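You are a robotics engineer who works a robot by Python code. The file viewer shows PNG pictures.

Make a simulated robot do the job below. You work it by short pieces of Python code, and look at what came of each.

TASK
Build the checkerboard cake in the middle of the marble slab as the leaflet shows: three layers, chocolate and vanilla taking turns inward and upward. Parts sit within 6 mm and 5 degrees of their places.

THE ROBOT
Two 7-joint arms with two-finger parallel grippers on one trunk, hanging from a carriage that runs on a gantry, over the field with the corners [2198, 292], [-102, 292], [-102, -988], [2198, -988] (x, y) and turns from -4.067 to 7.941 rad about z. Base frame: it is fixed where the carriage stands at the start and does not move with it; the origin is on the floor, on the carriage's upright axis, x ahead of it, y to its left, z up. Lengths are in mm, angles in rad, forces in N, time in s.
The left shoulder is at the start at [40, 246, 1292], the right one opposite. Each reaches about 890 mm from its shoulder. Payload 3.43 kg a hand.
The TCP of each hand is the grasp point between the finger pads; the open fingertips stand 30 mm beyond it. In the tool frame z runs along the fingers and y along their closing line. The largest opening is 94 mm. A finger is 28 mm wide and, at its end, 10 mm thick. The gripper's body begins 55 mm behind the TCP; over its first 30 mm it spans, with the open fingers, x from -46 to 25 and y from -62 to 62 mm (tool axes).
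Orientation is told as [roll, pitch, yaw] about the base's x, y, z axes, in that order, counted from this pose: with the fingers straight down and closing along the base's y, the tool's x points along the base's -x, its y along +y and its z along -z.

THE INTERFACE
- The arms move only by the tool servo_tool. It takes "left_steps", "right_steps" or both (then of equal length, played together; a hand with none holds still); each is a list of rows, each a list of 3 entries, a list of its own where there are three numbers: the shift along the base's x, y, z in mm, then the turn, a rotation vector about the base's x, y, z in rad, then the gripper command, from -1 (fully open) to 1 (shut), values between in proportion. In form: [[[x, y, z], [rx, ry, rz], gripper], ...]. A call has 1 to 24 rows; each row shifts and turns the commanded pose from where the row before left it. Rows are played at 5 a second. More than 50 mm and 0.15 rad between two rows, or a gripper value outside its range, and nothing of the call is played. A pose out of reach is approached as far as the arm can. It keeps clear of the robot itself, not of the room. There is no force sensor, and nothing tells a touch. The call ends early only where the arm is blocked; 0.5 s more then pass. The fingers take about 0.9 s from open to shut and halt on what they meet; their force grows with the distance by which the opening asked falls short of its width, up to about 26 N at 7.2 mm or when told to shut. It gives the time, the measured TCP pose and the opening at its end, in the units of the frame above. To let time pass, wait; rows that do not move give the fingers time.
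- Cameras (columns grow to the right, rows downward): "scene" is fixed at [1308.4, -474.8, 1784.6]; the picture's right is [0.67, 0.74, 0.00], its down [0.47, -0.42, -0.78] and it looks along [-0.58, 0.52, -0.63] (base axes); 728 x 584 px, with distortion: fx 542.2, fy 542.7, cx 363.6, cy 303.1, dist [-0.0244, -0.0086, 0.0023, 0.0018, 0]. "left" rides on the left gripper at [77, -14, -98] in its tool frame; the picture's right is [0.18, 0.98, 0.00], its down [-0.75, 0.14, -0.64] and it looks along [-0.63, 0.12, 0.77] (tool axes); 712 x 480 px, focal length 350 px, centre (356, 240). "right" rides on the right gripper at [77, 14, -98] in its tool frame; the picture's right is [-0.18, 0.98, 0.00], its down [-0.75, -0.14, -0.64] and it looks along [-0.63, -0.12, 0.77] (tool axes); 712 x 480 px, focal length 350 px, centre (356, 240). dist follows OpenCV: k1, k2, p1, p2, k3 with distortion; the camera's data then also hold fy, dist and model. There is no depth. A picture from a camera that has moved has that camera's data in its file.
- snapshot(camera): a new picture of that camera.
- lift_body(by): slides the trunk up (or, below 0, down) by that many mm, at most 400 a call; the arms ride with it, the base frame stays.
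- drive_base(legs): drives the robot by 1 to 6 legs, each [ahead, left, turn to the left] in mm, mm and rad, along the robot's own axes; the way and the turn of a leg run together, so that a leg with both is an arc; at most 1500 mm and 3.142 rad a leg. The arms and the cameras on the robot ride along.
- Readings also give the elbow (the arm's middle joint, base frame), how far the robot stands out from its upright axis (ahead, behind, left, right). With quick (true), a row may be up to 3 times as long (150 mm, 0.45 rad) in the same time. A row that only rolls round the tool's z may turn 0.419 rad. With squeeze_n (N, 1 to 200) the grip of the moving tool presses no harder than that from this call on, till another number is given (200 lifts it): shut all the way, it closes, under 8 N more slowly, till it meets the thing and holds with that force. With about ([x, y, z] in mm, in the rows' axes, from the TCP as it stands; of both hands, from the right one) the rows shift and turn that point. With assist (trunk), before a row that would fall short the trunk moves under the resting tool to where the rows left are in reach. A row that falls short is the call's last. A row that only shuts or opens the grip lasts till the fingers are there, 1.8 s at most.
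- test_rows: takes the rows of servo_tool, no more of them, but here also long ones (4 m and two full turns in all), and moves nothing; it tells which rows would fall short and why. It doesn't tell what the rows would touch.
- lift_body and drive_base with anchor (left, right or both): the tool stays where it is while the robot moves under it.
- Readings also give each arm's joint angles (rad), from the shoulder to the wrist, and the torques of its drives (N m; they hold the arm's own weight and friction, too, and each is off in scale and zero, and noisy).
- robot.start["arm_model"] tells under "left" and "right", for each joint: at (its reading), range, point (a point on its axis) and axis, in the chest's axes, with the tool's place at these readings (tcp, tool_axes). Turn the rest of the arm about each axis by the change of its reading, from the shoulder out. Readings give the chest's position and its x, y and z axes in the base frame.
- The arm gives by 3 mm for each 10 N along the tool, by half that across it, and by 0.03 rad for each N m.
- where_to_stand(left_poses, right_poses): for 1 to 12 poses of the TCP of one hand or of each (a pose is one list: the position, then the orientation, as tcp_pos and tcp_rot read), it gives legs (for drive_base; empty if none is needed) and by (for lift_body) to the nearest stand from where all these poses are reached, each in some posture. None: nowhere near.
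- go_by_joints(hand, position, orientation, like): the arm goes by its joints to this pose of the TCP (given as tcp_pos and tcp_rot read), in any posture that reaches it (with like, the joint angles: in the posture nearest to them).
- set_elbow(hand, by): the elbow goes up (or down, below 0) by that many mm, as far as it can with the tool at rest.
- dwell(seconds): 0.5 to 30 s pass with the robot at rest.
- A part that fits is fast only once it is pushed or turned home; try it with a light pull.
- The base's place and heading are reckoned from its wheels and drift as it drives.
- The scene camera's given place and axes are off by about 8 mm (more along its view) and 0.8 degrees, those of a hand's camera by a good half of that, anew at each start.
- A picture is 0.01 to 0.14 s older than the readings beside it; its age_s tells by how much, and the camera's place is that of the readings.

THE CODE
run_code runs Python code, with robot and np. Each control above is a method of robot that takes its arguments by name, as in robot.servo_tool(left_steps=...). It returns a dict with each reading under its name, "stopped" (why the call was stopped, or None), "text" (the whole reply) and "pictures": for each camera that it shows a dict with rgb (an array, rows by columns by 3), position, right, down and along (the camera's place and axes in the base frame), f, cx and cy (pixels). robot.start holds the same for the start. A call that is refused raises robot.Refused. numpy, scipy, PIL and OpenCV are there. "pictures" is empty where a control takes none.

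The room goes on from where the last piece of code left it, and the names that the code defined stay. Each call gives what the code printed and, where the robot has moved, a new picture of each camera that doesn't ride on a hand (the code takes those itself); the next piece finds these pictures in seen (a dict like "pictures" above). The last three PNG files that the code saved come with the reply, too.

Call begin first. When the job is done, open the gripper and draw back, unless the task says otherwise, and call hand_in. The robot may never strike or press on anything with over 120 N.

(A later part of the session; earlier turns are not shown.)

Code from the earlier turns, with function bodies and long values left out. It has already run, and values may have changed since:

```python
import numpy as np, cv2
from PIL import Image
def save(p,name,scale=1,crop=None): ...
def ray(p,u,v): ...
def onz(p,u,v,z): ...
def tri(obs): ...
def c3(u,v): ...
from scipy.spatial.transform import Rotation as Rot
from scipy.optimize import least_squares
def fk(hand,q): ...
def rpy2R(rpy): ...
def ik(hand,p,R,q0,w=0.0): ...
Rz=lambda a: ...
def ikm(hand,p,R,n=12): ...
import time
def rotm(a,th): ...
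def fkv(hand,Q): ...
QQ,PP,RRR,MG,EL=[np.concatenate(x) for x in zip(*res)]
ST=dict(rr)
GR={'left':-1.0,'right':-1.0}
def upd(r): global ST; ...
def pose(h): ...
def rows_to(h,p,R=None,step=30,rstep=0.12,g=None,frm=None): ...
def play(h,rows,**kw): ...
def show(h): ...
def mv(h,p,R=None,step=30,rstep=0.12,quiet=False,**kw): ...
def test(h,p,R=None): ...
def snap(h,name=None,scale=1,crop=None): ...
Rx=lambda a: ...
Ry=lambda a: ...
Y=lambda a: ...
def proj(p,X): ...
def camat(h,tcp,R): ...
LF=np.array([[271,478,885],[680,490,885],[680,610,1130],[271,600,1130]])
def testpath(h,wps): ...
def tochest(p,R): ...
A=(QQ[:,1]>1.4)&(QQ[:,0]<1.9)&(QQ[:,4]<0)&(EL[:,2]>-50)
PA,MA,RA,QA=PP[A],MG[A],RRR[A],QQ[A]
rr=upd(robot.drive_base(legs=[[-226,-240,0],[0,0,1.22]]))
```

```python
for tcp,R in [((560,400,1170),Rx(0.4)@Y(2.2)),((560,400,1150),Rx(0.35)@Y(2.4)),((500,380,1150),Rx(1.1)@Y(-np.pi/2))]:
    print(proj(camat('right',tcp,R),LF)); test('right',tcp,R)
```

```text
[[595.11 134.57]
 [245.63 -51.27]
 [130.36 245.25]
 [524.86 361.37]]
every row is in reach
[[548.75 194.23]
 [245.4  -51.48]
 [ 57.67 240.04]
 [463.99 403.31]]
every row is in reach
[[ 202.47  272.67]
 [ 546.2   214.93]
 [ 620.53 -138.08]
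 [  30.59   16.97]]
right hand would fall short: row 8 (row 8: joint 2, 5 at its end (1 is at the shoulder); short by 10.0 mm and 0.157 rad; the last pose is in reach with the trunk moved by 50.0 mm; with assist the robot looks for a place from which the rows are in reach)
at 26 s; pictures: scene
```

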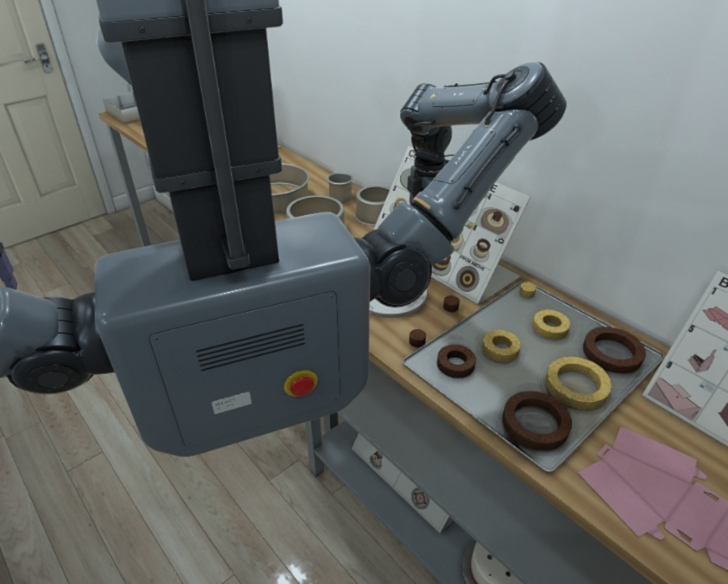

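```python
mv('right',(560,400,1170),Rx(0.4)@Y(2.2))
r=snap('right')
Image.fromarray(r['rgb']).rotate(180).resize((1424,960),Image.LANCZOS).save('r.png')
mv('right',(570,420,1170),Rx(0.55)@Y(2.1))
r2=snap('right')
Image.fromarray(r2['rgb']).rotate(180).resize((1424,960),Image.LANCZOS).save('r2.png')
```

```text
right [ 560.3  397.8 1170.9] [-0.249, -0.326, 2.241] w 94.2 q [-0.22  2.29  0.12  2.02 -1.23  0.17  2.82] t 30.4
right [ 571.3  423.6 1169.3] [-0.297, -0.464, 2.173] w 94.2 q [-0.21  2.29  0.07  2.05 -1.24  0.01  2.93] t 31.3
at 31 s; pictures: scene, r.png, r2.png
```

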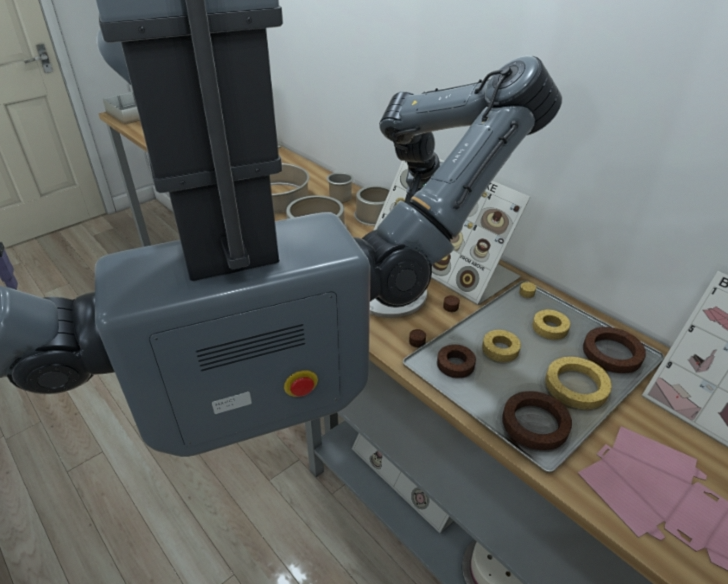

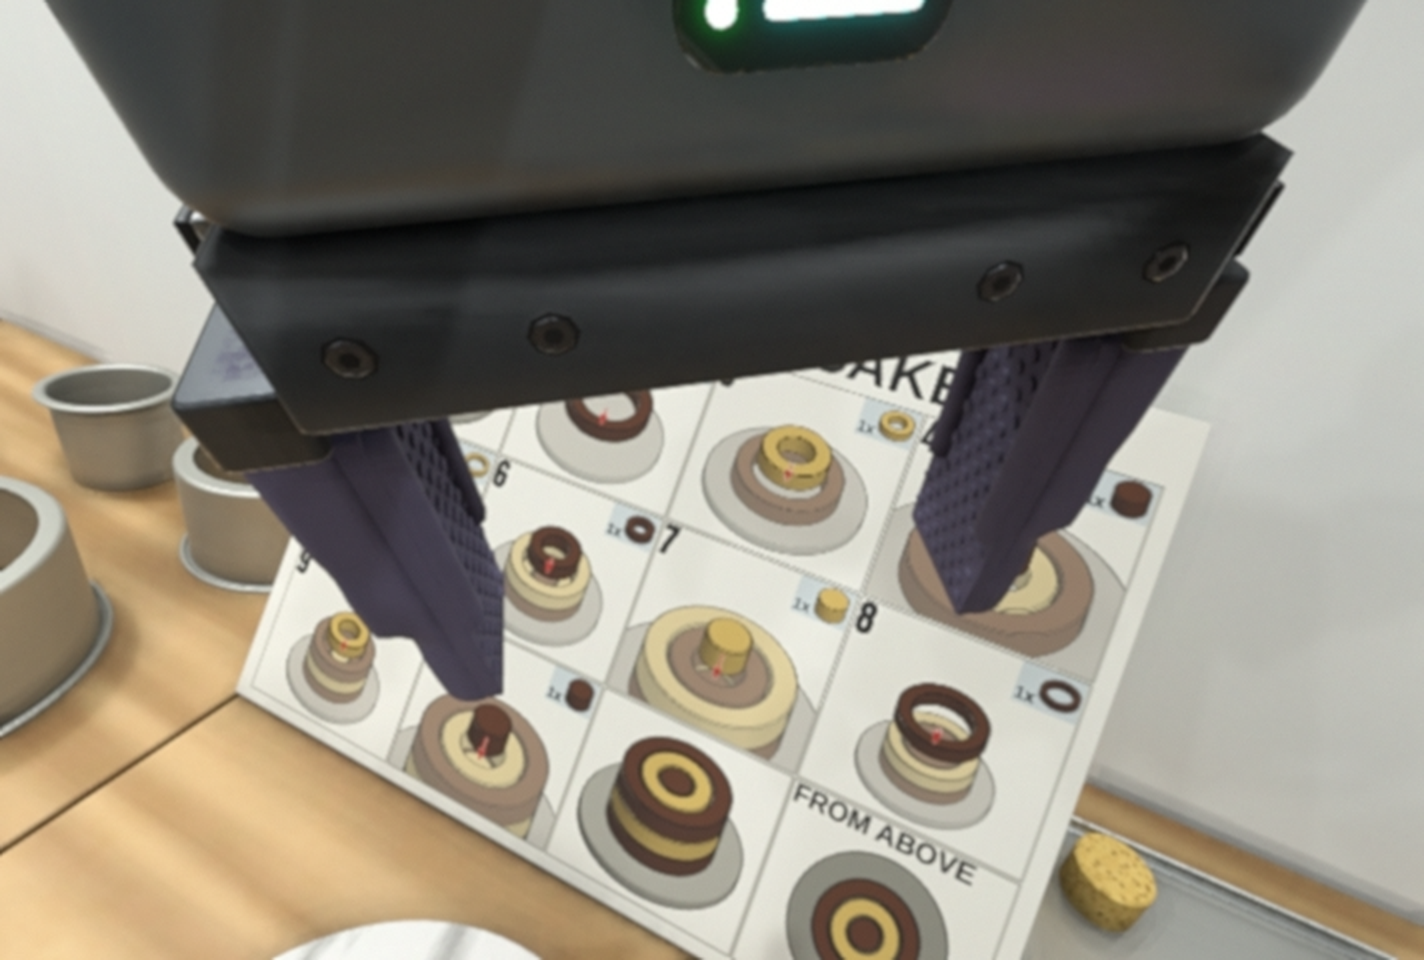

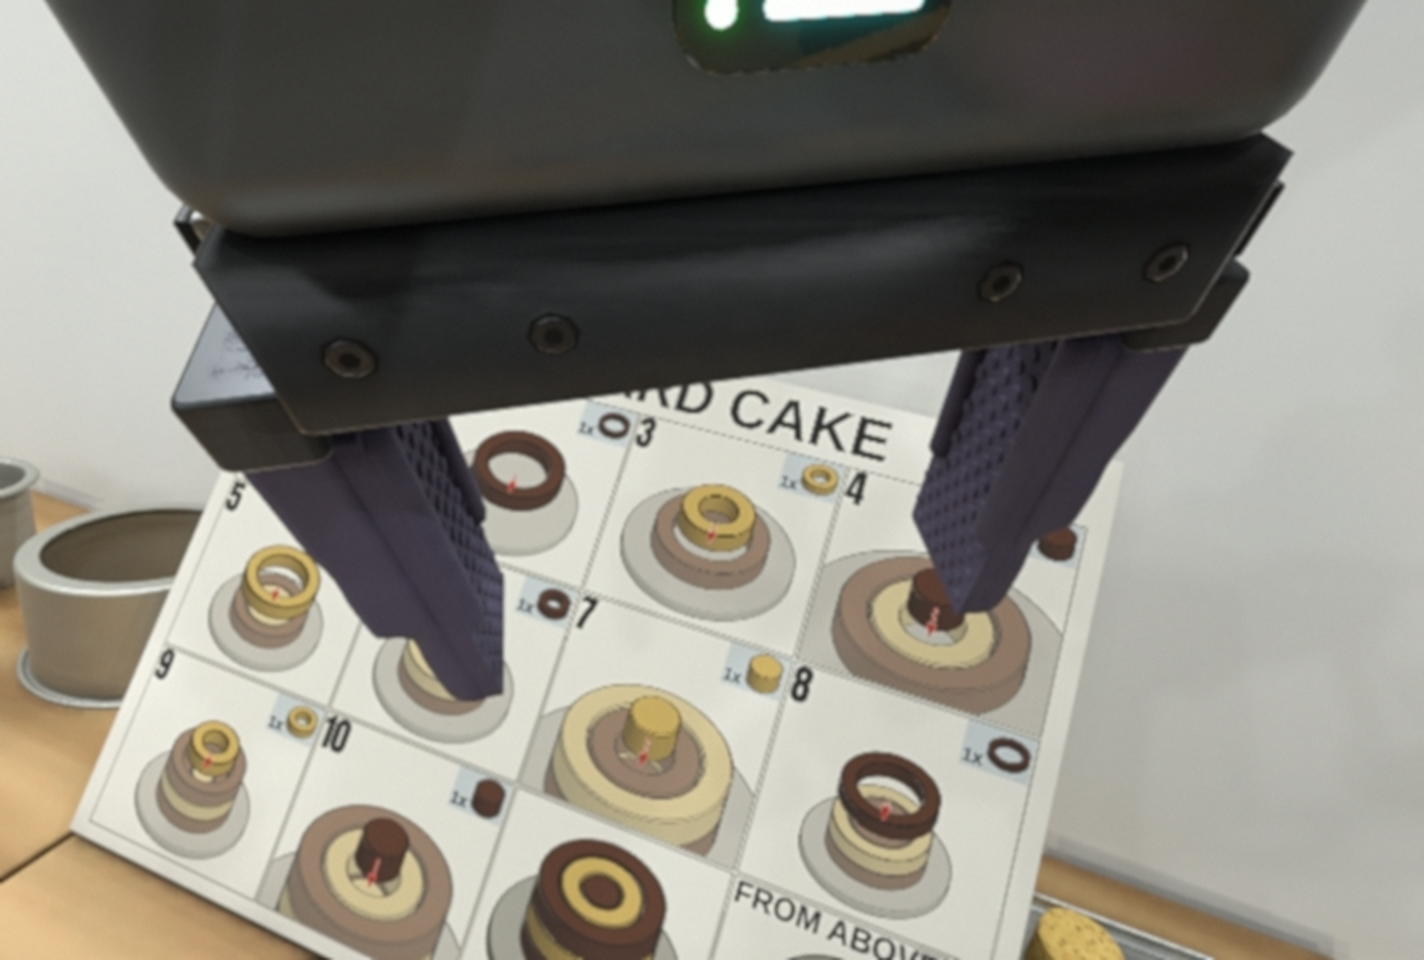

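```python
VIEWS=[]
def yawof(R): 
    return np.arctan2(-R[1,0],-R[0,0])
def settle(h='right'):
    upd(robot.dwell(seconds=0.5))
def view(p,yaw,name=None,R=None):
    mv('right',p,Y(yaw) if R is None else R,quiet=True); settle(); show('right')
    v=snap('right',name); VIEWS.append(v); return v
def back(t,yaw,d,z): return (t[0]-d*np.cos(yaw),t[1]-d*np.sin(yaw),z)
for yw in (2.3,3.1,4.0):
    view(back((496,345),yw,70,1130),yw)
view(back((496,345),4.8,60,1160),4.8)
view(back((496,345),3.6,50,1050),3.6)
view((700,350,1100),3.6)
for yw in (2.2,3.1,4.0,4.9,5.8):
    view(back((825,397),yw,30,1020),yw)
def mosaic(vs,name,cols=3,s=0.7):
    w,h=int(712*s),int(480*s); rows=(len(vs)+cols-1)//cols
    M=Image.new('RGB',(w*cols,h*rows))
    for i,v in enumerate(vs): M.paste(Image.fromarray(v['rgb'] if isinstance(v,dict) else v).resize((w,h),Image.LANCZOS),(w*(i%cols),h*(i//cols)))
    M.save(name)
mosaic(VIEWS,'m.png')
```

```text
right [ 540.7  291.2 1129.6] [0.001, -0.002, 2.299] w 94.2 q [-0.32  2.22  0.25  2.08 -1.13  0.46  2.87] t 33.7
right [ 565.9  344.2 1131.6] [0.001, 0.005, 3.101] w 94.2 q [-0.22  2.23  0.05  1.99 -1.1   0.5   1.9 ] t 36.2
right [ 543.4  396.7 1128.8] [-0.004, 0.001, -2.286] w 94.2 q [-0.35  2.33  0.    1.79 -0.96  0.59  0.92] t 38.6
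right [ 489.4  404.4 1162.2] [0.002, -0.002, -1.481] w 94.2 q [-0.51  2.39  0.19  1.58 -1.07  0.69  0.05] t 40.8
right [ 541.9  365.8 1048.1] [-0.001, 0.002, -2.68] w 94.2 q [-0.58  2.08  0.29  1.85 -1.12  0.31  1.32] t 43.8
right [ 699.5  351.6 1101.1] [-0.003, 0.0, -2.688] w 94.2 q [ 0.42  2.17 -0.61  2.22 -1.14  0.35  1.2 ] t 45.9
right [ 842.7  374.8 1019.6] [0.003, -0.001, 2.198] w 94.2 q [ 0.71  2.29 -1.31  2.2  -0.91  0.19  2.2 ] t 49.2
right [ 854.8  394.1 1019.1] [0.001, 0.001, 3.102] w 94.2 q [ 0.58  2.31 -1.3   2.13 -0.81  0.24  1.27] t 51.6
right [ 844.   420.7 1020.2] [0.0, 0.002, -2.285] w 94.2 q [ 0.43  2.29 -1.22  2.04 -0.72  0.3   0.4 ] t 54.1
right [ 819.7  424.7 1019.9] [0.004, -0.003, -1.385] w 94.2 q [ 0.27  2.29 -1.11  2.03 -0.63  0.33 -0.41] t 56.5
right [ 798.7  410.8 1020.2] [0.002, 0.002, -0.48] w 94.2 q [ 0.13  2.33 -1.04  2.09 -0.52  0.33 -1.22] t 59.0
at 59 s; pictures: scene, m.png
```

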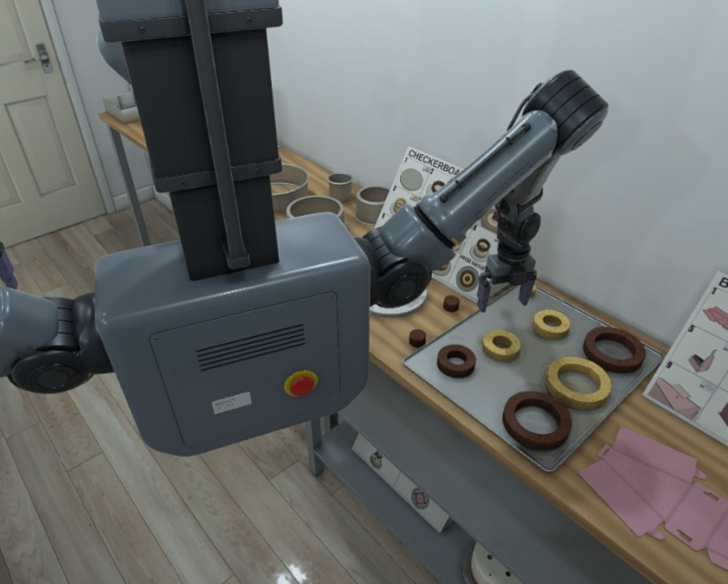

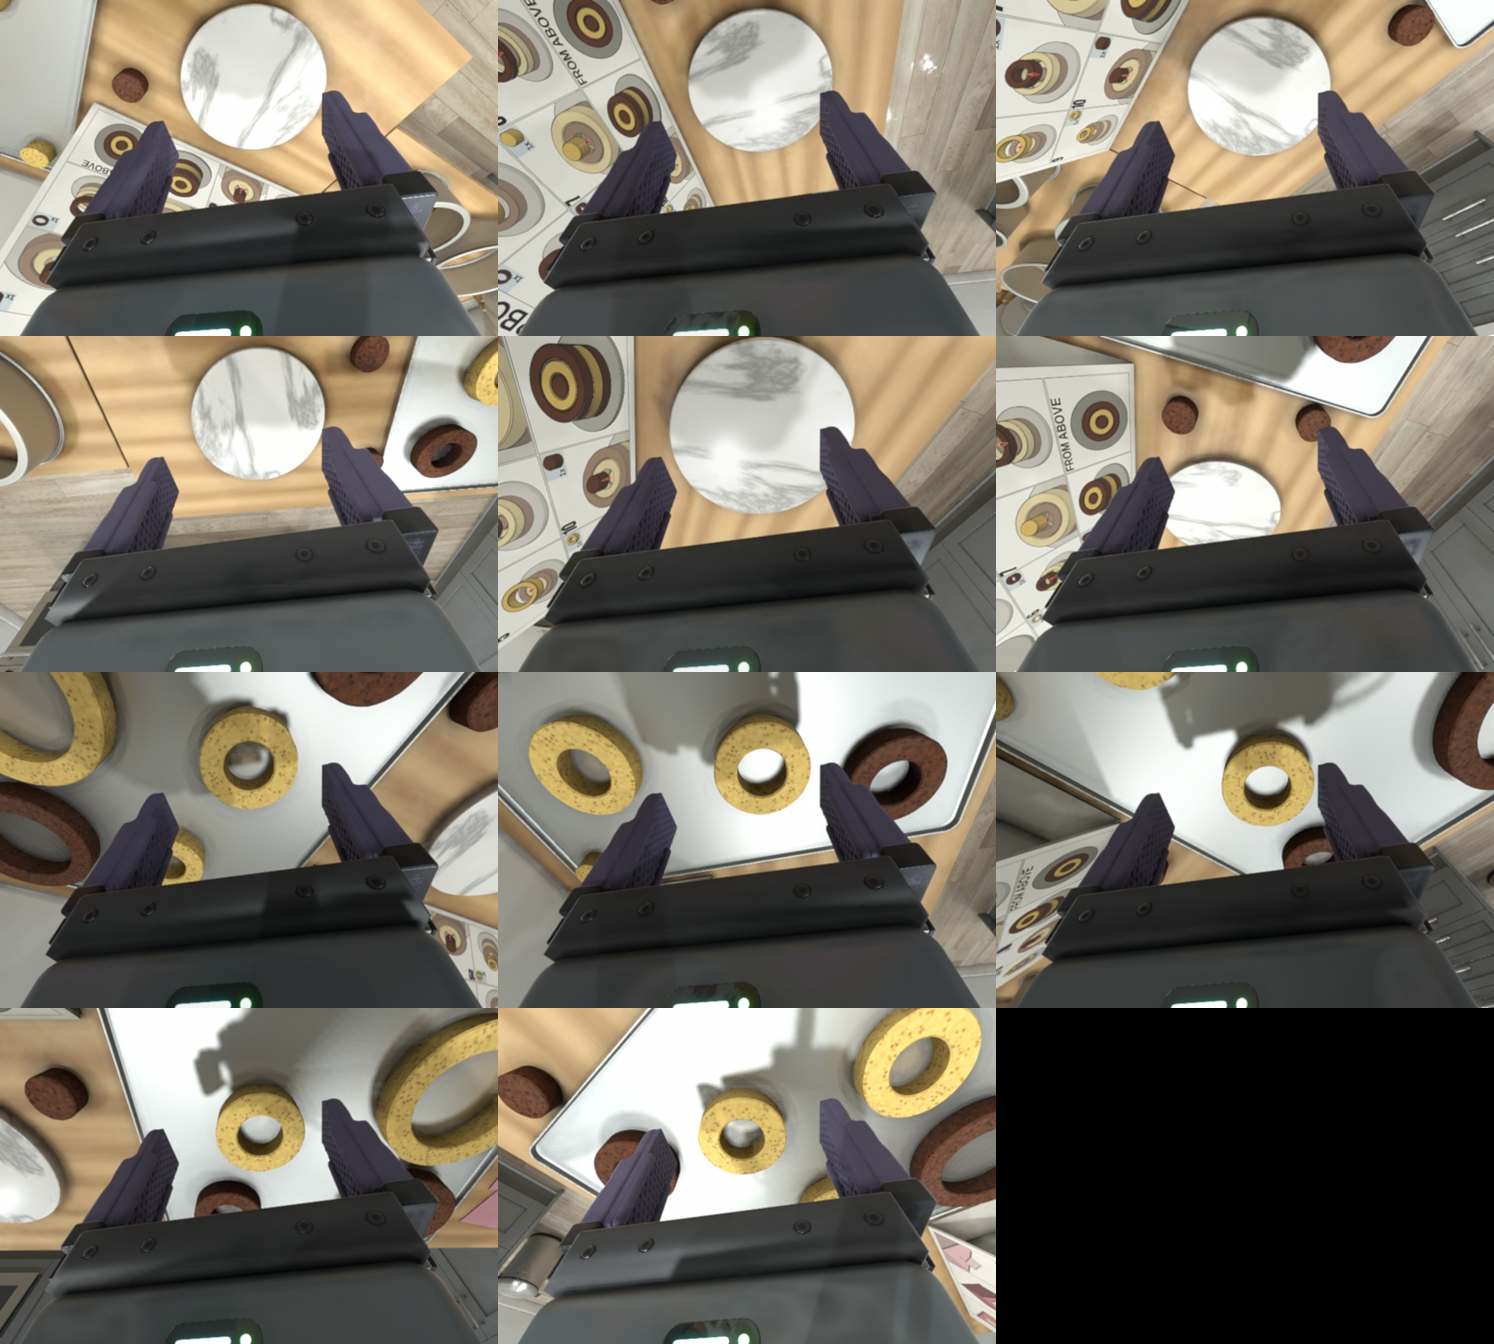

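```python
n0=len(VIEWS)
view((850,420,1060),4.6)
view(back((1012,427),3.3,40,1050),3.3)
view(back((1012,427),4.7,40,1050),4.7)
view(back((1005,570),3.9,10,1050),3.9)
view(back((1005,570),2.5,30,1050),2.5)
view(back((861,553),2.6,30,1020),2.6)
view(back((760,610),2.7,50,1020),2.7)
view(back((787,290),3.6,30,1020),3.6)
view(back((660,350),3.3,40,1020),3.3)
view(back((660,350),4.6,40,1050),4.6)
view((850,350,1040),4.6)
view(back((1010,280),4.9,40,1030),4.9)
mosaic(VIEWS[n0:],'m.png')
```

```text
right [ 849.8  419.5 1060.1] [-0.003, 0.001, -1.677] w 94.2 q [ 0.38  2.4  -1.18  2.07 -0.68  0.4  -0.2 ] t 62.0
right [1051.2  436.1 1050.3] [0.005, -0.005, -2.989] w 94.2 q [ 0.68  2.46 -1.68  1.77 -0.72  0.51  0.57] t 65.2
right [1010.9  466.1 1050.1] [-0.003, 0.002, -1.582] w 94.2 q [ 0.36  2.4  -1.6   1.76 -0.41  0.58 -0.6 ] t 68.5
right [1013.   574.9 1050.7] [-0.004, -0.002, -2.381] w 94.2 q [ 0.38  2.11 -1.46  1.24 -0.68  0.77  0.01] t 70.8
right [1029.9  553.1 1048.6] [0.004, -0.001, 2.501] w 94.2 q [ 0.77  2.12 -1.5   1.24 -1.06  0.57  1.14] t 74.0
right [ 886.7  538.9 1017.7] [-0.002, 0.004, 2.595] w 94.2 q [ 0.76  2.02 -1.29  1.48 -1.13  0.36  1.35] t 75.9
right [ 805.   588.5 1024.3] [0.0, 0.002, 2.7] w 94.2 q [ 0.41  1.77 -0.75  1.15 -1.33  0.3   1.17] t 77.6
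right [ 813.   302.7 1020. ] [-0.003, -0.007, -2.68] w 94.2 q [ 0.69  2.32 -1.25  2.44 -0.9   0.09  1.  ] t 80.5
right [ 701.4  355.9 1018.5] [0.006, 0.007, -2.981] w 94.2 q [ 0.56  1.93 -0.84  2.16 -1.21  0.12  1.44] t 82.4
right [ 662.   391.8 1049.8] [0.002, 0.0, -1.688] w 94.2 q [ 0.2   1.95 -0.46  2.01 -1.2   0.24  0.12] t 85.4
right [ 851.5  349.  1040.2] [-0.003, -0.001, -1.684] w 94.2 q [ 0.6   2.42 -1.28  2.3  -0.79  0.23 -0.15] t 87.7
right [ 939.7  329.7 1034.8] [-0.003, -0.005, -1.502] w 94.2 q [ 1.27  2.56 -1.53  2.25 -1.31  0.12 -0.71] t 89.8
at 90 s; pictures: scene, m.png
```

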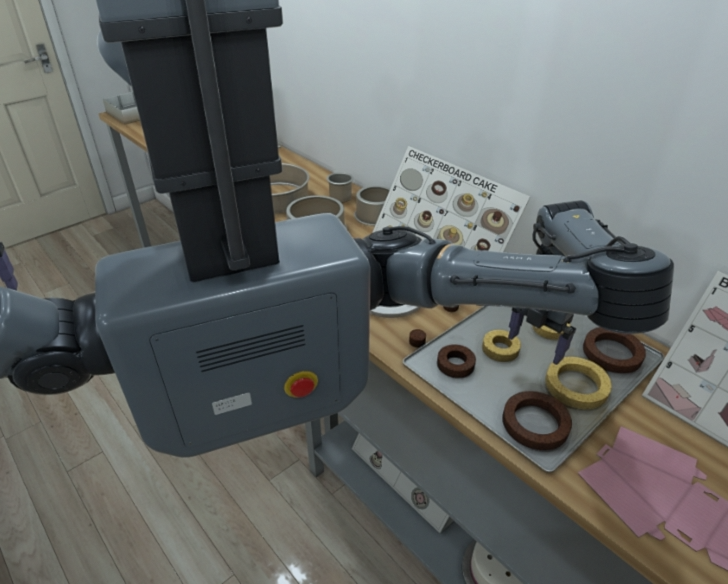

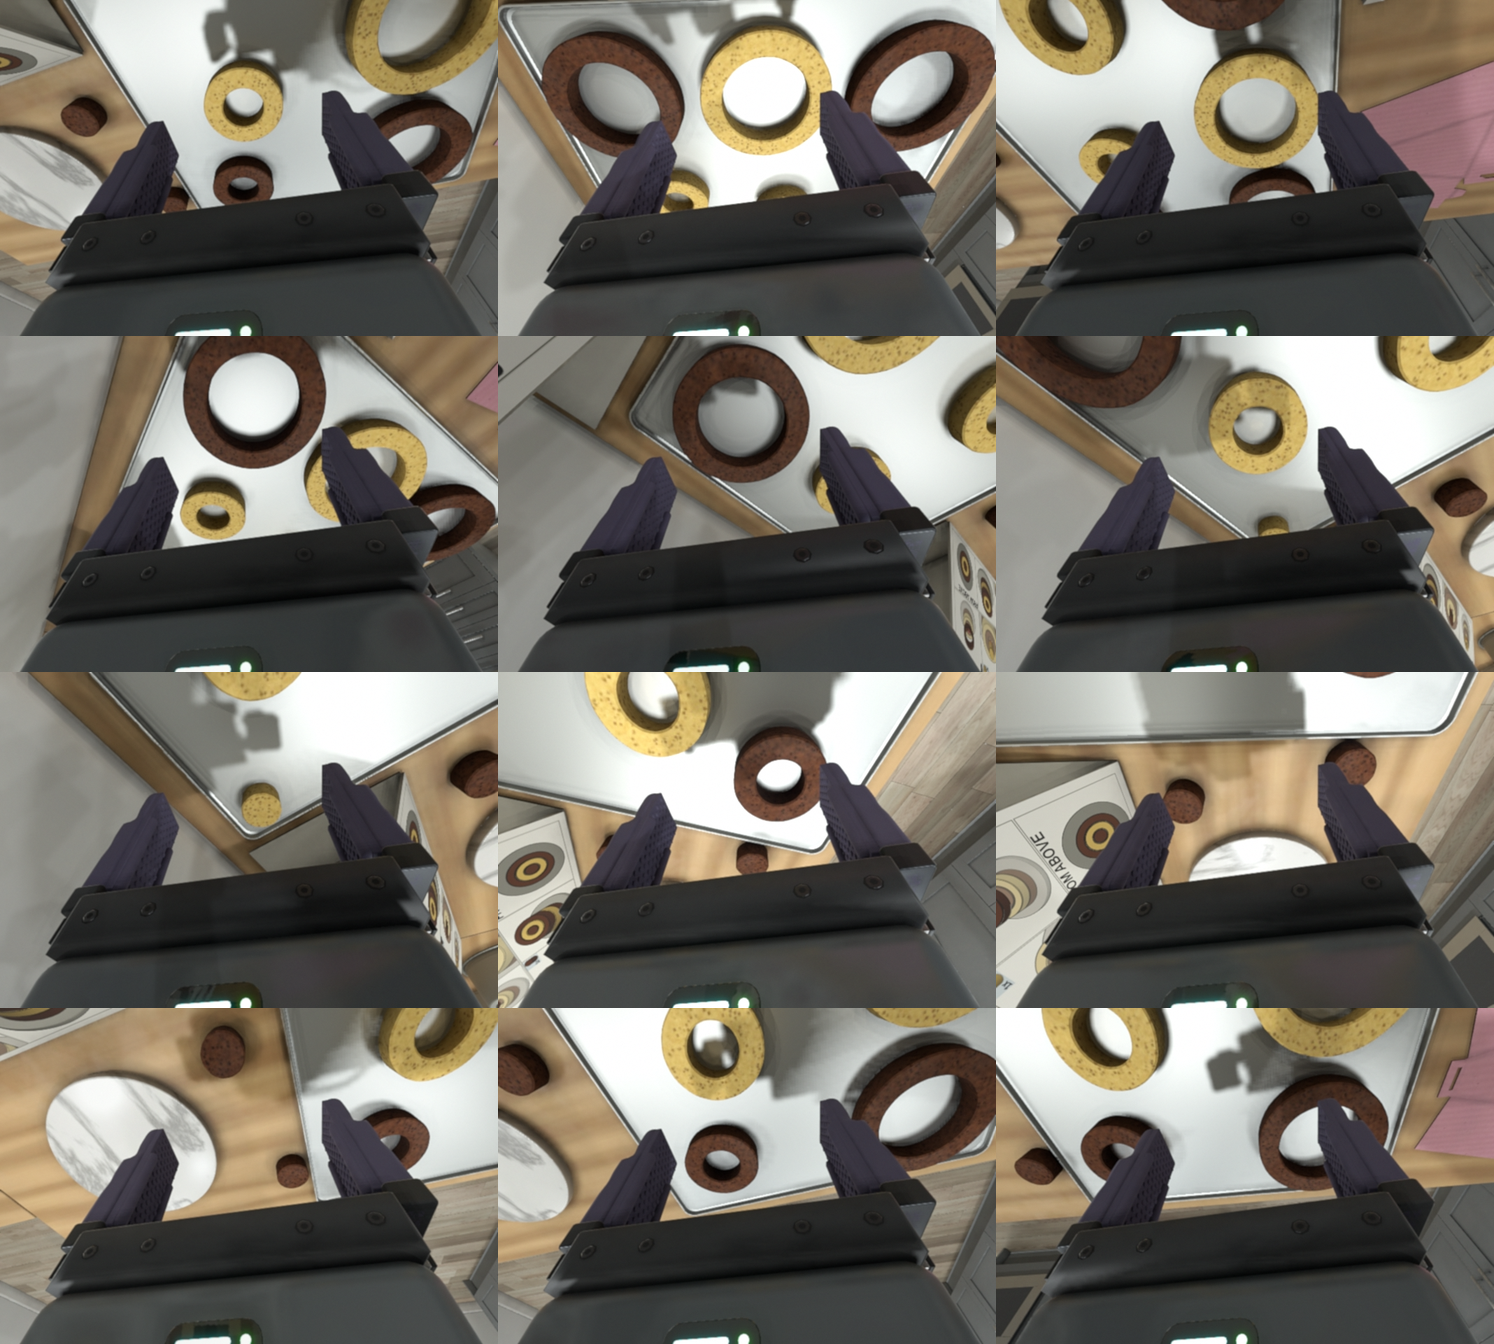

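```python
from scipy.ndimage import map_coordinates, gaussian_filter
MOPEN=np.zeros((480,712),np.uint8)
cv2.fillPoly(MOPEN,[np.array([(232,172),(215,175),(195,208),(178,215),(120,303),(90,315),(65,405),(80,415),(30,480),(690,480),(625,368),(612,340),(628,277),(598,243),(578,245),(525,160),(505,160),(480,128),(460,132),(461,195),(470,225),(487,270),(235,303),(245,255),(255,222)],np.int32)],1)
MOPEN=cv2.dilate(MOPEN,np.ones((13,13),np.uint8))
HE=np.zeros(7)
def cam(v,he=None):
    he=HE if he is None else he
    C=np.c_[v['right'],v['down'],v['along']]
    U,_,Vt=np.linalg.svd(C); C=U@Vt
    pos=v['position']+C@he[:3]
    C=C@Rot.from_rotvec(he[3:6]/1000).as_matrix()
    return dict(position=pos,right=C[:,0],down=C[:,1],along=C[:,2],f=v['f']+he[6],cx=v['cx']-0.5,cy=v['cy']-0.5)
TH=np.linspace(0,2*np.pi,72,endpoint=False)
def circ(c,r,z,th=TH): return np.c_[c[0]+r*np.cos(th),c[1]+r*np.sin(th),np.full(len(th),float(z))]
def edges(c,xy,ro,ri,zt,zb,kinds=('of','on','ob','in','if','ib')):
    # returns list of (kind, theta)
    out=[]; n=np.c_[np.cos(TH),np.sin(TH)]
    def facing(r): 
        d=c['position'][:2]-(np.array(xy)+r*n); return (d*n).sum(1)/(c['position'][2]-zt)
    fo=facing(ro)
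    E={'of':fo<0.0,'on':fo>0.2,'ob':fo>0.2}
    if ri:
        fi=facing(ri); B=circ(xy,ri,zb); s=(zt-zb)/(c['position'][2]-zb); Pt=B+(c['position']-B)*s
        vis=np.linalg.norm(Pt[:,:2]-xy,axis=1)<ri-3
        E.update({'in':fi>0.0,'if':fi<-0.2,'ib':(fi<-0.2)&vis})
    return [(k,TH[m]) for k,m in E.items() if k in kinds and m.any()]
def epts(k,th,xy,ro,ri,zt,zb): return circ(xy,ro if k[0]=='o' else ri,zb if k[1]=='b' else zt,th)
def prep(v):
    if 'g' not in v: v['g']=np.stack([gaussian_filter(v['rgb'][:,:,i].astype(float),0.7) for i in range(3)])
    return v['g']
def find(v,c,k,th,geo,win,mask=MOPEN,thr=6):
    P=proj(c,epts(k,th,*geo)); T=proj(c,epts(k,th+0.01,*geo))-P; T/=np.linalg.norm(T,axis=1)[:,None]; N=np.c_[T[:,1],-T[:,0]]
    ok=(P[:,0]>5)&(P[:,0]<706)&(P[:,1]>5)&(P[:,1]<474)&((epts(k,th,*geo)-c['position'])@c['along']>30)
    ok[ok]=mask[P[ok,1].astype(int),P[ok,0].astype(int)]==0
    P,T,N,th=P[ok],T[ok],N[ok],th[ok]
    if not len(P): return None
    s=np.arange(-win-1,win+1.01,0.25); g=prep(v); prof=0
    for t in (-2,-1,0,1,2):
        X=P[:,None]+s[None,:,None]*N[:,None]+t*T[:,None]
        prof=prof+np.stack([map_coordinates(g[i],[X[...,1],X[...,0]],order=1,mode='nearest') for i in range(3)],-1)/5
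    gr=np.linalg.norm(prof[:,8:]-prof[:,:-8],axis=-1)/2; ss=s[4:-4]
    i=(gr*np.exp(-0.5*(ss/(1.2*win))**2)).argmax(1); st=gr[np.arange(len(i)),i]
    good=(st>thr)&(i>0)&(i<len(ss)-1)
    return th[good],(P+ss[i][:,None]*N)[good],N[good],st[good]
OB={'slab':[496,345],'cP1':[645,424],'cP2':[677,264],'vP':[743,621],'cM':[787,277],'vM1':[825,397],'vM2':[861,553],'cL1':[1010,270],'vL':[1012,427],'cL2':[1011,585]}
# slabR, slabTop, Lo, Li, Mo, Mi, Po, H, ztray, ztable
DIM=np.array([100,893,70,46,44,22,20,25,882,880.])
def geo_of(k,xy,D):
    if k=='slab': return (xy,D[0],0,D[1],D[9])
    zb=D[9] if k in('cP1','cP2') else D[8]
    t=k[1]
    return (xy,{'L':D[2],'M':D[4],'P':D[6]}[t],{'L':D[3],'M':D[5],'P':0}[t],zb+D[7],zb)
def draw(v,geos,scale=2,he=None):
    c=cam(v,he); im=cv2.resize(v['rgb'],None,fx=scale,fy=scale,interpolation=cv2.INTER_CUBIC)
    for g in geos:
        for k,th in edges(c,*g):
            X=epts(k,th,*g); X=X[(X-c['position'])@c['along']>30]
            if len(X):
              for p in proj(c,X):
                if abs(p).max()<2000: cv2.circle(im,(int(round((p[0]+.5)*scale-.5)),int(round((p[1]+.5)*scale-.5))),1,(0,255,0) if k[1]!='b' else (0,120,255),-1)
    return im
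mosaic([draw(VIEWS[i],[geo_of(k,OB[k],DIM) for k in OB]) for i in (0,3,7,10,12,18)],'m.png',2,1.1)
```

```text
at 90 s; pictures: m.png
```

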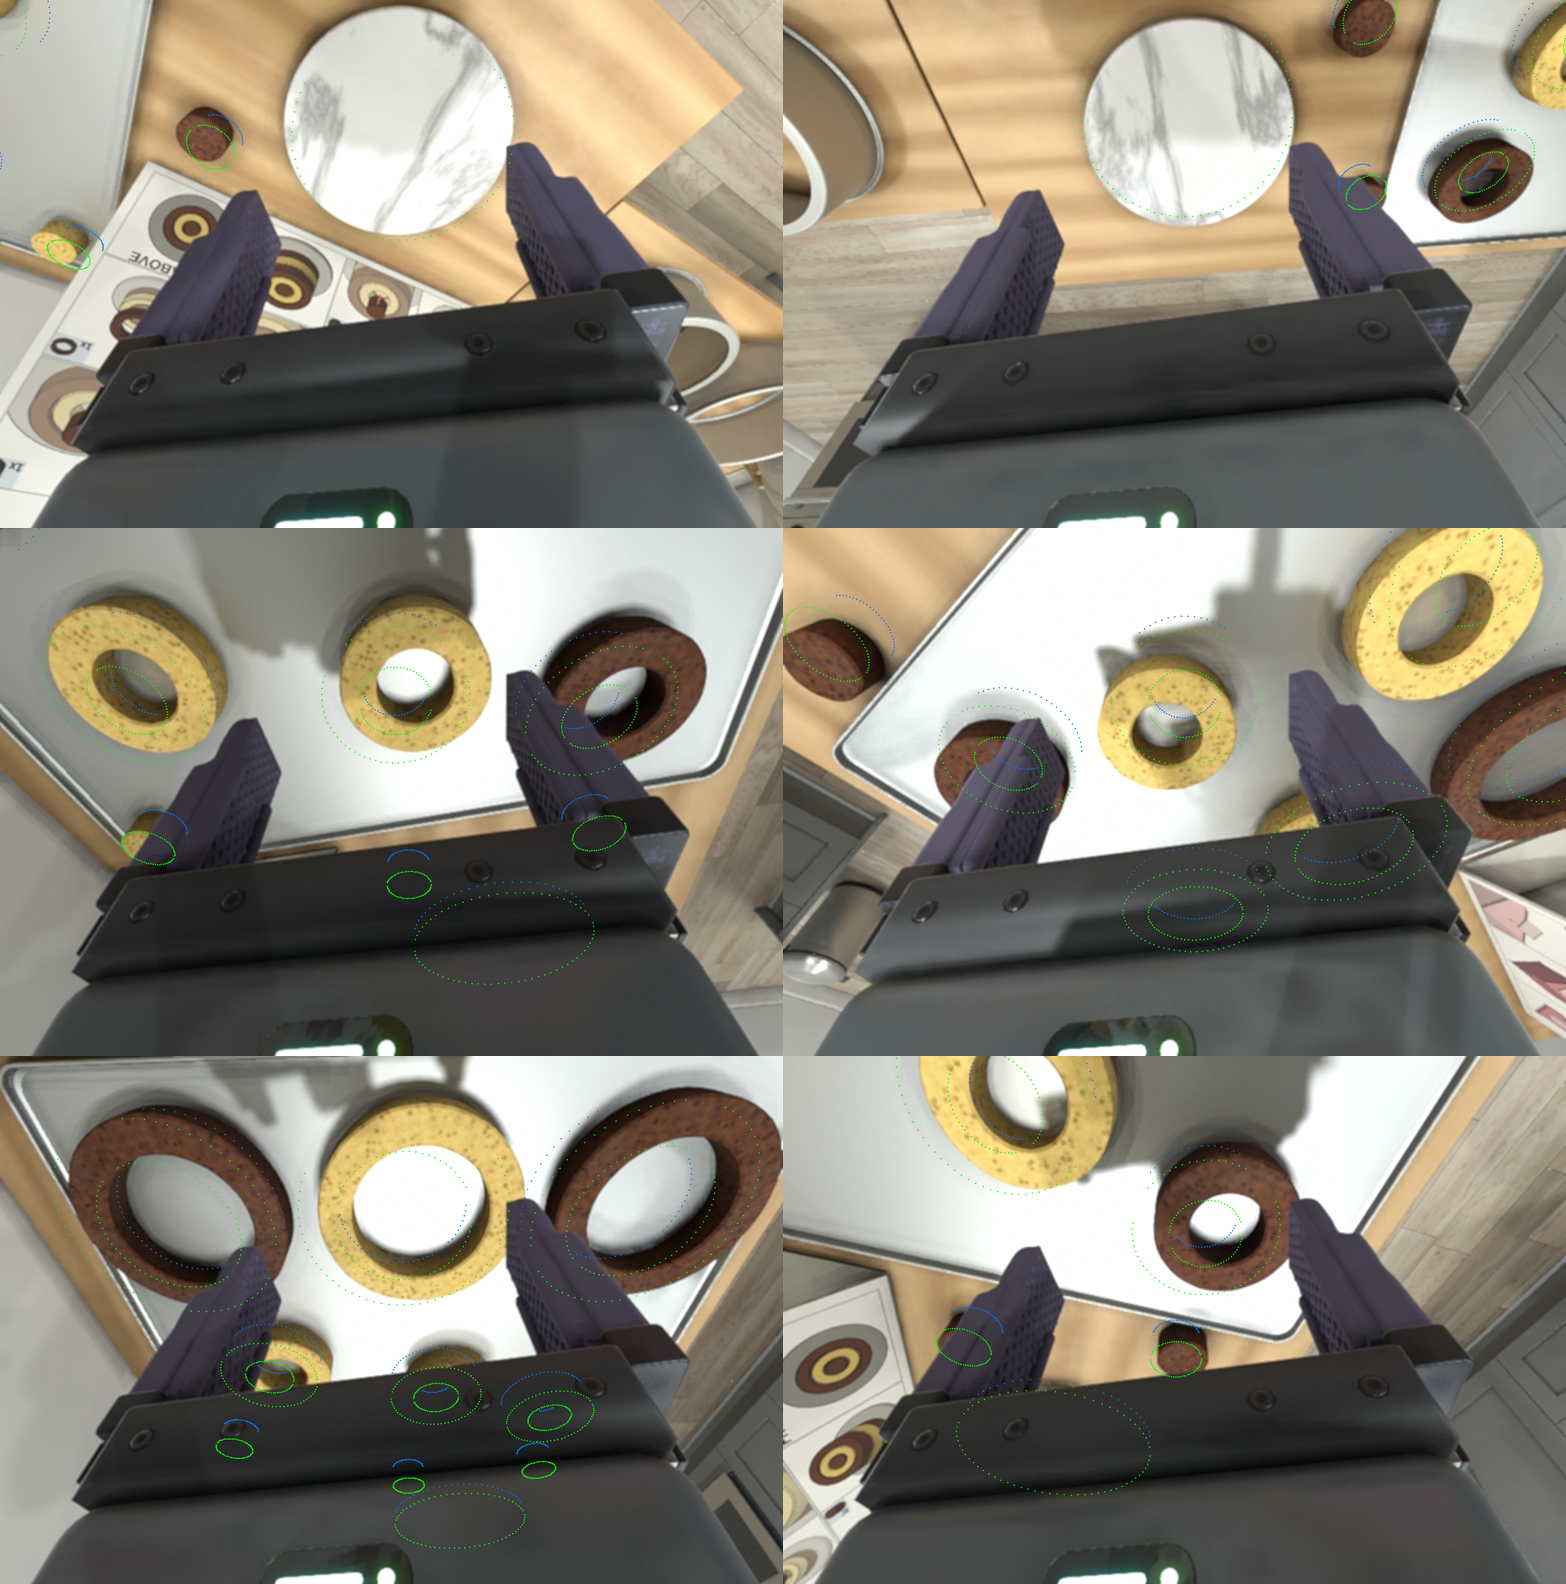

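```python
KEYS=list(OB)
XY=np.array([OB[k] for k in KEYS],float)+[5,-12]; XY[0]+=[-2,3]
def collect(views,XY,D,he,win,kinds):
    obs=[]
    for vi,v in enumerate(views):
        c=cam(v,he)
        for j,k in enumerate(KEYS):
            g=geo_of(k,XY[j],D)
            if np.linalg.norm(c['position'][:2]-XY[j])>1.3*(c['position'][2]-900): continue
            for kd,th in edges(c,*g,kinds=kinds):
                if k=='slab' and kd=='ob': continue
                f=find(v,c,kd,th,g,win)
                if f is not None and len(f[0]): obs.append((vi,j,kd)+f)
    return obs
def resid(x,obs,views):
    he=x[:7]; D=x[7:17]; XY=x[17:].reshape(-1,2); cs=[cam(v,he) for v in views]; out=[]
    for vi,j,kd,th,P,N,st in obs:
        out.append(((proj(cs[vi],epts(kd,th,*geo_of(KEYS[j],XY[j],D)))-P)*N).sum(1))
    return np.concatenate(out+[he[:3]/2,he[3:6]/4,[he[6]*3],(D-DIM)/10])
x=np.r_[HE,DIM,XY.ravel()]
t0=time.time()
for win,fs,kinds in [(9,3,('of','in','ib')),(6,2,('of','in','ib','ob')),(4,1,('of','in','ib','ob')),(2.5,.7,('of','in','ib','ob','on','if')),(2,.5,('of','in','ib','ob','on','if'))]:
    obs=collect(VIEWS,x[17:].reshape(-1,2),x[7:17],x[:7],win,kinds)
    s=least_squares(resid,x,args=(obs,VIEWS),loss='cauchy',f_scale=fs,max_nfev=12); x=s.x
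    print(win,len(s.fun),np.median(abs(s.fun)),x[:7],x[7:17],time.time()-t0)
HE=x[:7].copy(); D=x[7:17].copy(); XY=x[17:].reshape(-1,2).copy()
for k,p in zip(KEYS,XY): print(k,p)
mosaic([draw(VIEWS[i],[geo_of(k,p,D) for k,p in zip(KEYS,XY)]) for i in (0,3,7,10,12,18)],'m.png',2,1.1)
```

```text
9 3911 0.8707187895465087 [ 1.49 -0.24  0.47  4.24  5.21  2.68  0.11] [ 99.82 895.27  67.38  45.25  43.06  21.8   19.57  26.9  883.43 880.02] 7.92829155921936
6 5314 0.8055967125593759 [ 1.95 -0.7   0.18  3.41  5.88  1.71  0.66] [ 99.79 895.27  66.97  45.38  43.08  21.91  19.58  25.08 885.26 882.53] 13.34934949874878
4 5175 0.553126355139296 [ 2.08 -0.43  0.07  2.65  5.82  1.47  0.02] [ 99.67 896.4   66.91  45.43  42.98  22.05  19.7   23.72 887.47 884.45] 18.11039161682129
2.5 7194 0.41091908084764805 [ 2.14  0.05 -0.16  2.7   5.65  1.61 -0.42] [ 99.49 897.58  67.01  45.35  42.99  22.13  19.86  22.99 888.84 885.56] 23.66033911705017
2 7153 0.3457312882350669 [ 2.16  0.    0.    2.81  5.65  1.57 -0.5 ] [ 99.46 897.5   67.03  45.33  42.99  22.14  19.9   22.81 888.86 885.54] 28.39672613143921
slab [502.08 336.05]
cP1 [649.63 415.68]
cP2 [683.45 255.42]
vP [749.05 607.73]
cM [797.53 263.03]
vM1 [834.44 380.73]
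vM2 [869.41 534.19]
cL1 [1017.15  256.53]
vL [1017.11  411.84]
cL2 [1017.5   568.06]
at 90 s; pictures: m.png
```

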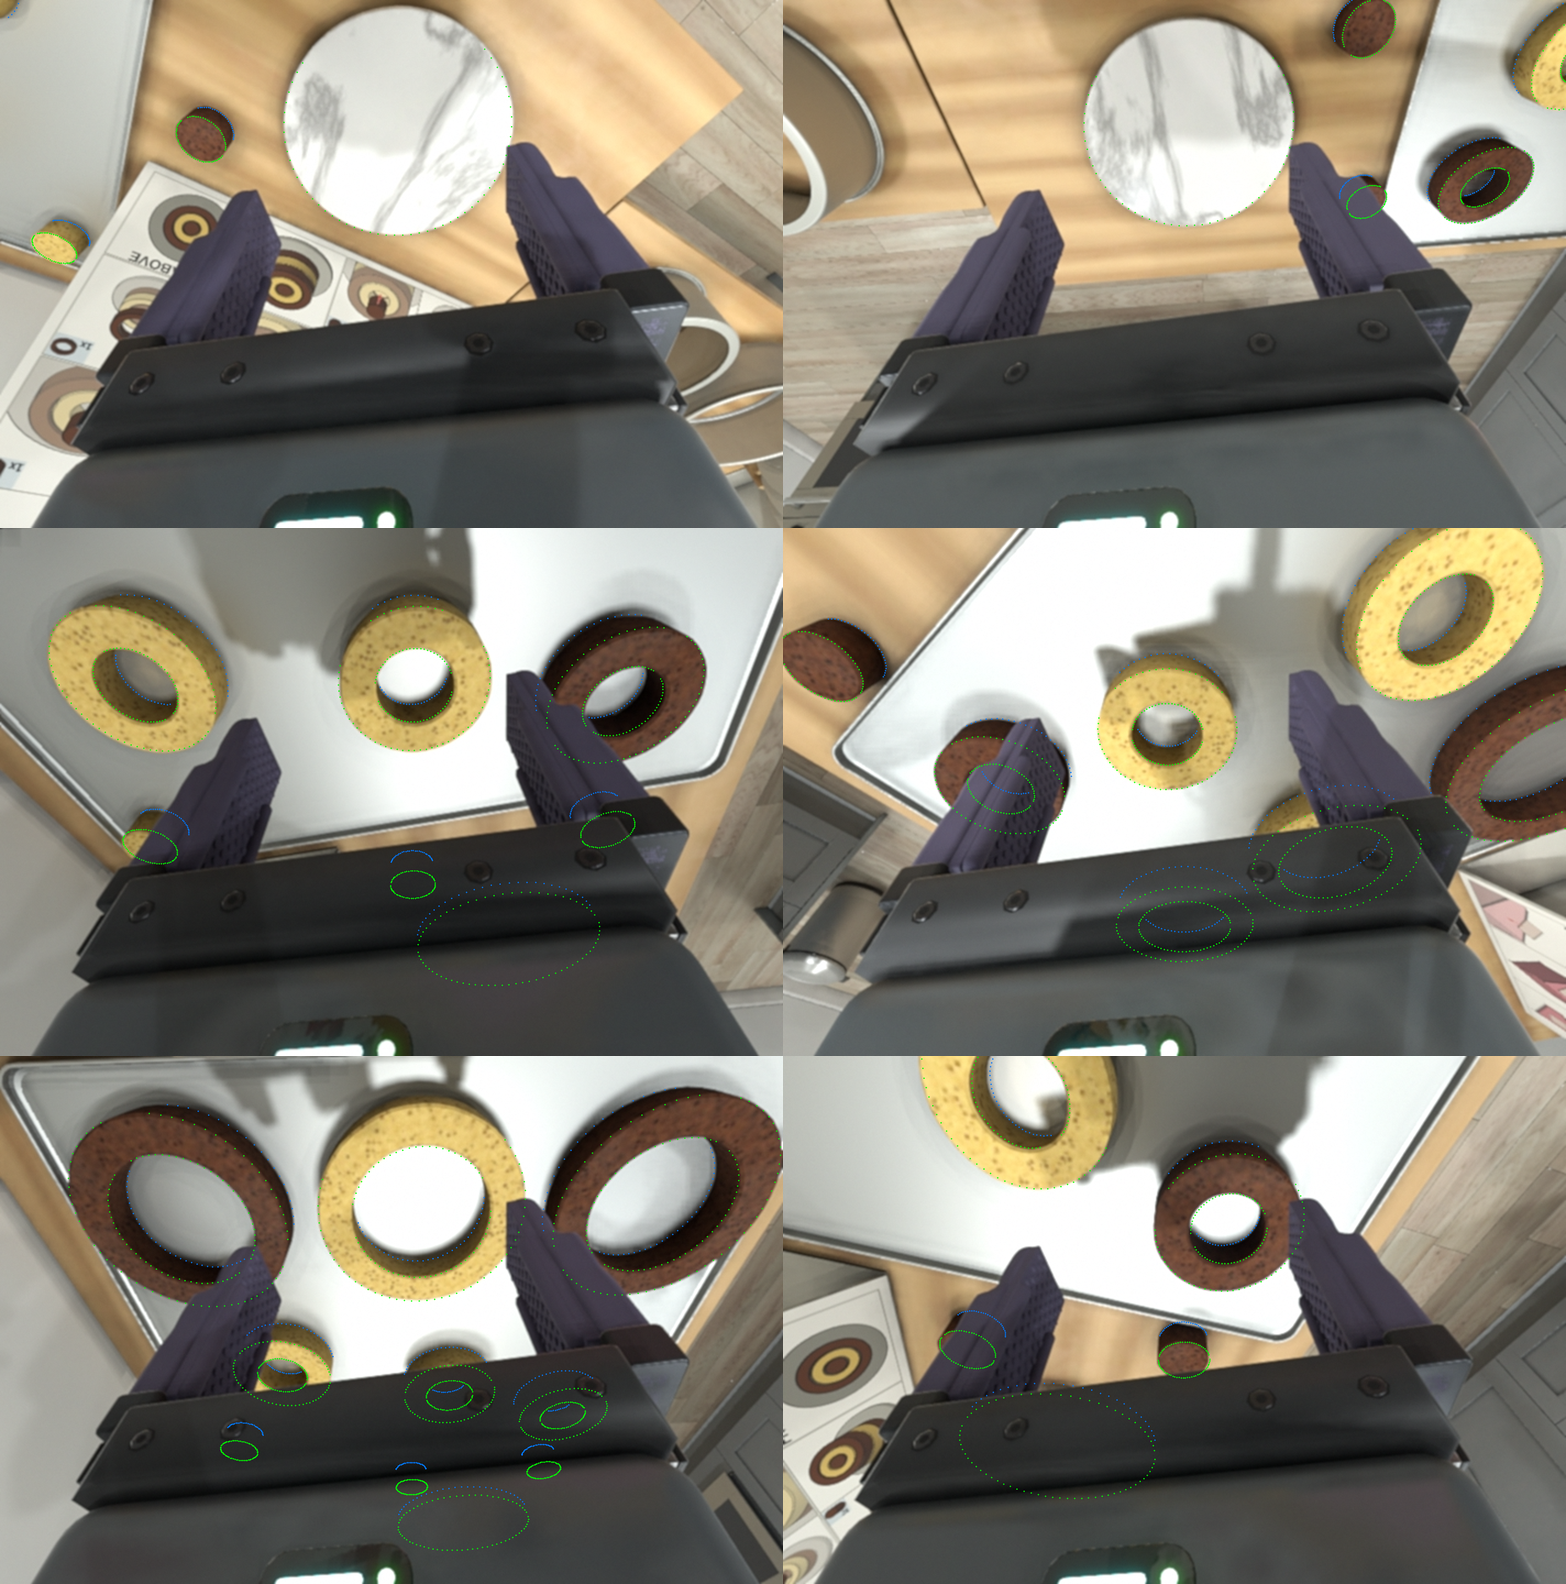

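```python
def play(h,rows,**kw):
    for i in range(0,len(rows),24):
        r=upd(robot.servo_tool(**{h+'_steps':rows[i:i+24]},**kw))
        GR[h]=rows[min(i+23,len(rows)-1)][2]
        if r['stopped'] or 'short' in r['text']:
            print('STOPPED',r['stopped']); print(r['text']); raise RuntimeError('stopped')
    return r
print(ST['right_elbow'])
n0=len(VIEWS)
mv('right',(850,400,1030),Y(4.0))
print(ST['right_elbow'])
c0=np.array([834,381,905.])
for R in [Rx(0.35)@Y(3.6),Rx(-0.35)@Y(3.6),Ry(0.35)@Y(3.6),Ry(-0.3)@Y(3.6)]:
    p=c0-R@np.array([-25,0,125.])
    t=robot.test_rows(right_steps=rows_to('right',p,R,50,.15))
    if 'every row' in t['text']: view(p,0,R=R)
    else: print(t['text'])
mv('right',(850,400,1030),Y(3.93))
mosaic(VIEWS[n0:],'m.png',2)
testpath('right',[((977,296,1000),Y(3.93)),((977,296,920),Y(3.93)),((977,296,1020),Y(3.93)),((700,350,1020),Y(3.93)),((462,376,1020),Y(3.93)),((462,376,925),Y(3.93))])
```

```text
[1132.5, 130.2, 1368.6]
right [ 851.8  400.2 1028.4] [0.007, 0.003, -2.283] w 94.2 q [ 1.02  2.23 -1.37  2.08 -1.2   0.16  0.28] t 91.7
[1064.1, 234.9, 1392.2]
right [ 856.9  349.5 1028.7] [-0.319, 0.149, -2.71] w 94.2 q [ 1.11  2.43 -1.51  2.48 -1.05 -0.32  0.82] t 93.8
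right [ 855.5  433.  1017.6] [0.316, -0.153, -2.707] w 94.2 q [ 0.7   2.01 -1.24  1.64 -1.29  0.58  0.42] t 95.9
right [ 897.6  392.  1014.1] [-0.166, -0.304, -2.658] w 94.2 q [ 1.08  2.48 -1.68  2.04 -0.76  0.38  0.42] t 97.8
right [ 818.4  392.4 1031.3] [0.136, 0.262, -2.667] w 94.2 q [ 0.56  2.04 -0.97  2.07 -1.37  0.14  0.93] t 99.9
right [ 849.5  400.3 1030.1] [0.003, 0.003, -2.348] w 94.2 q [ 0.7   2.29 -1.28  2.11 -0.94  0.24  0.41] t 101.1
every row is in reach
at 101 s; pictures: scene, m.png
```

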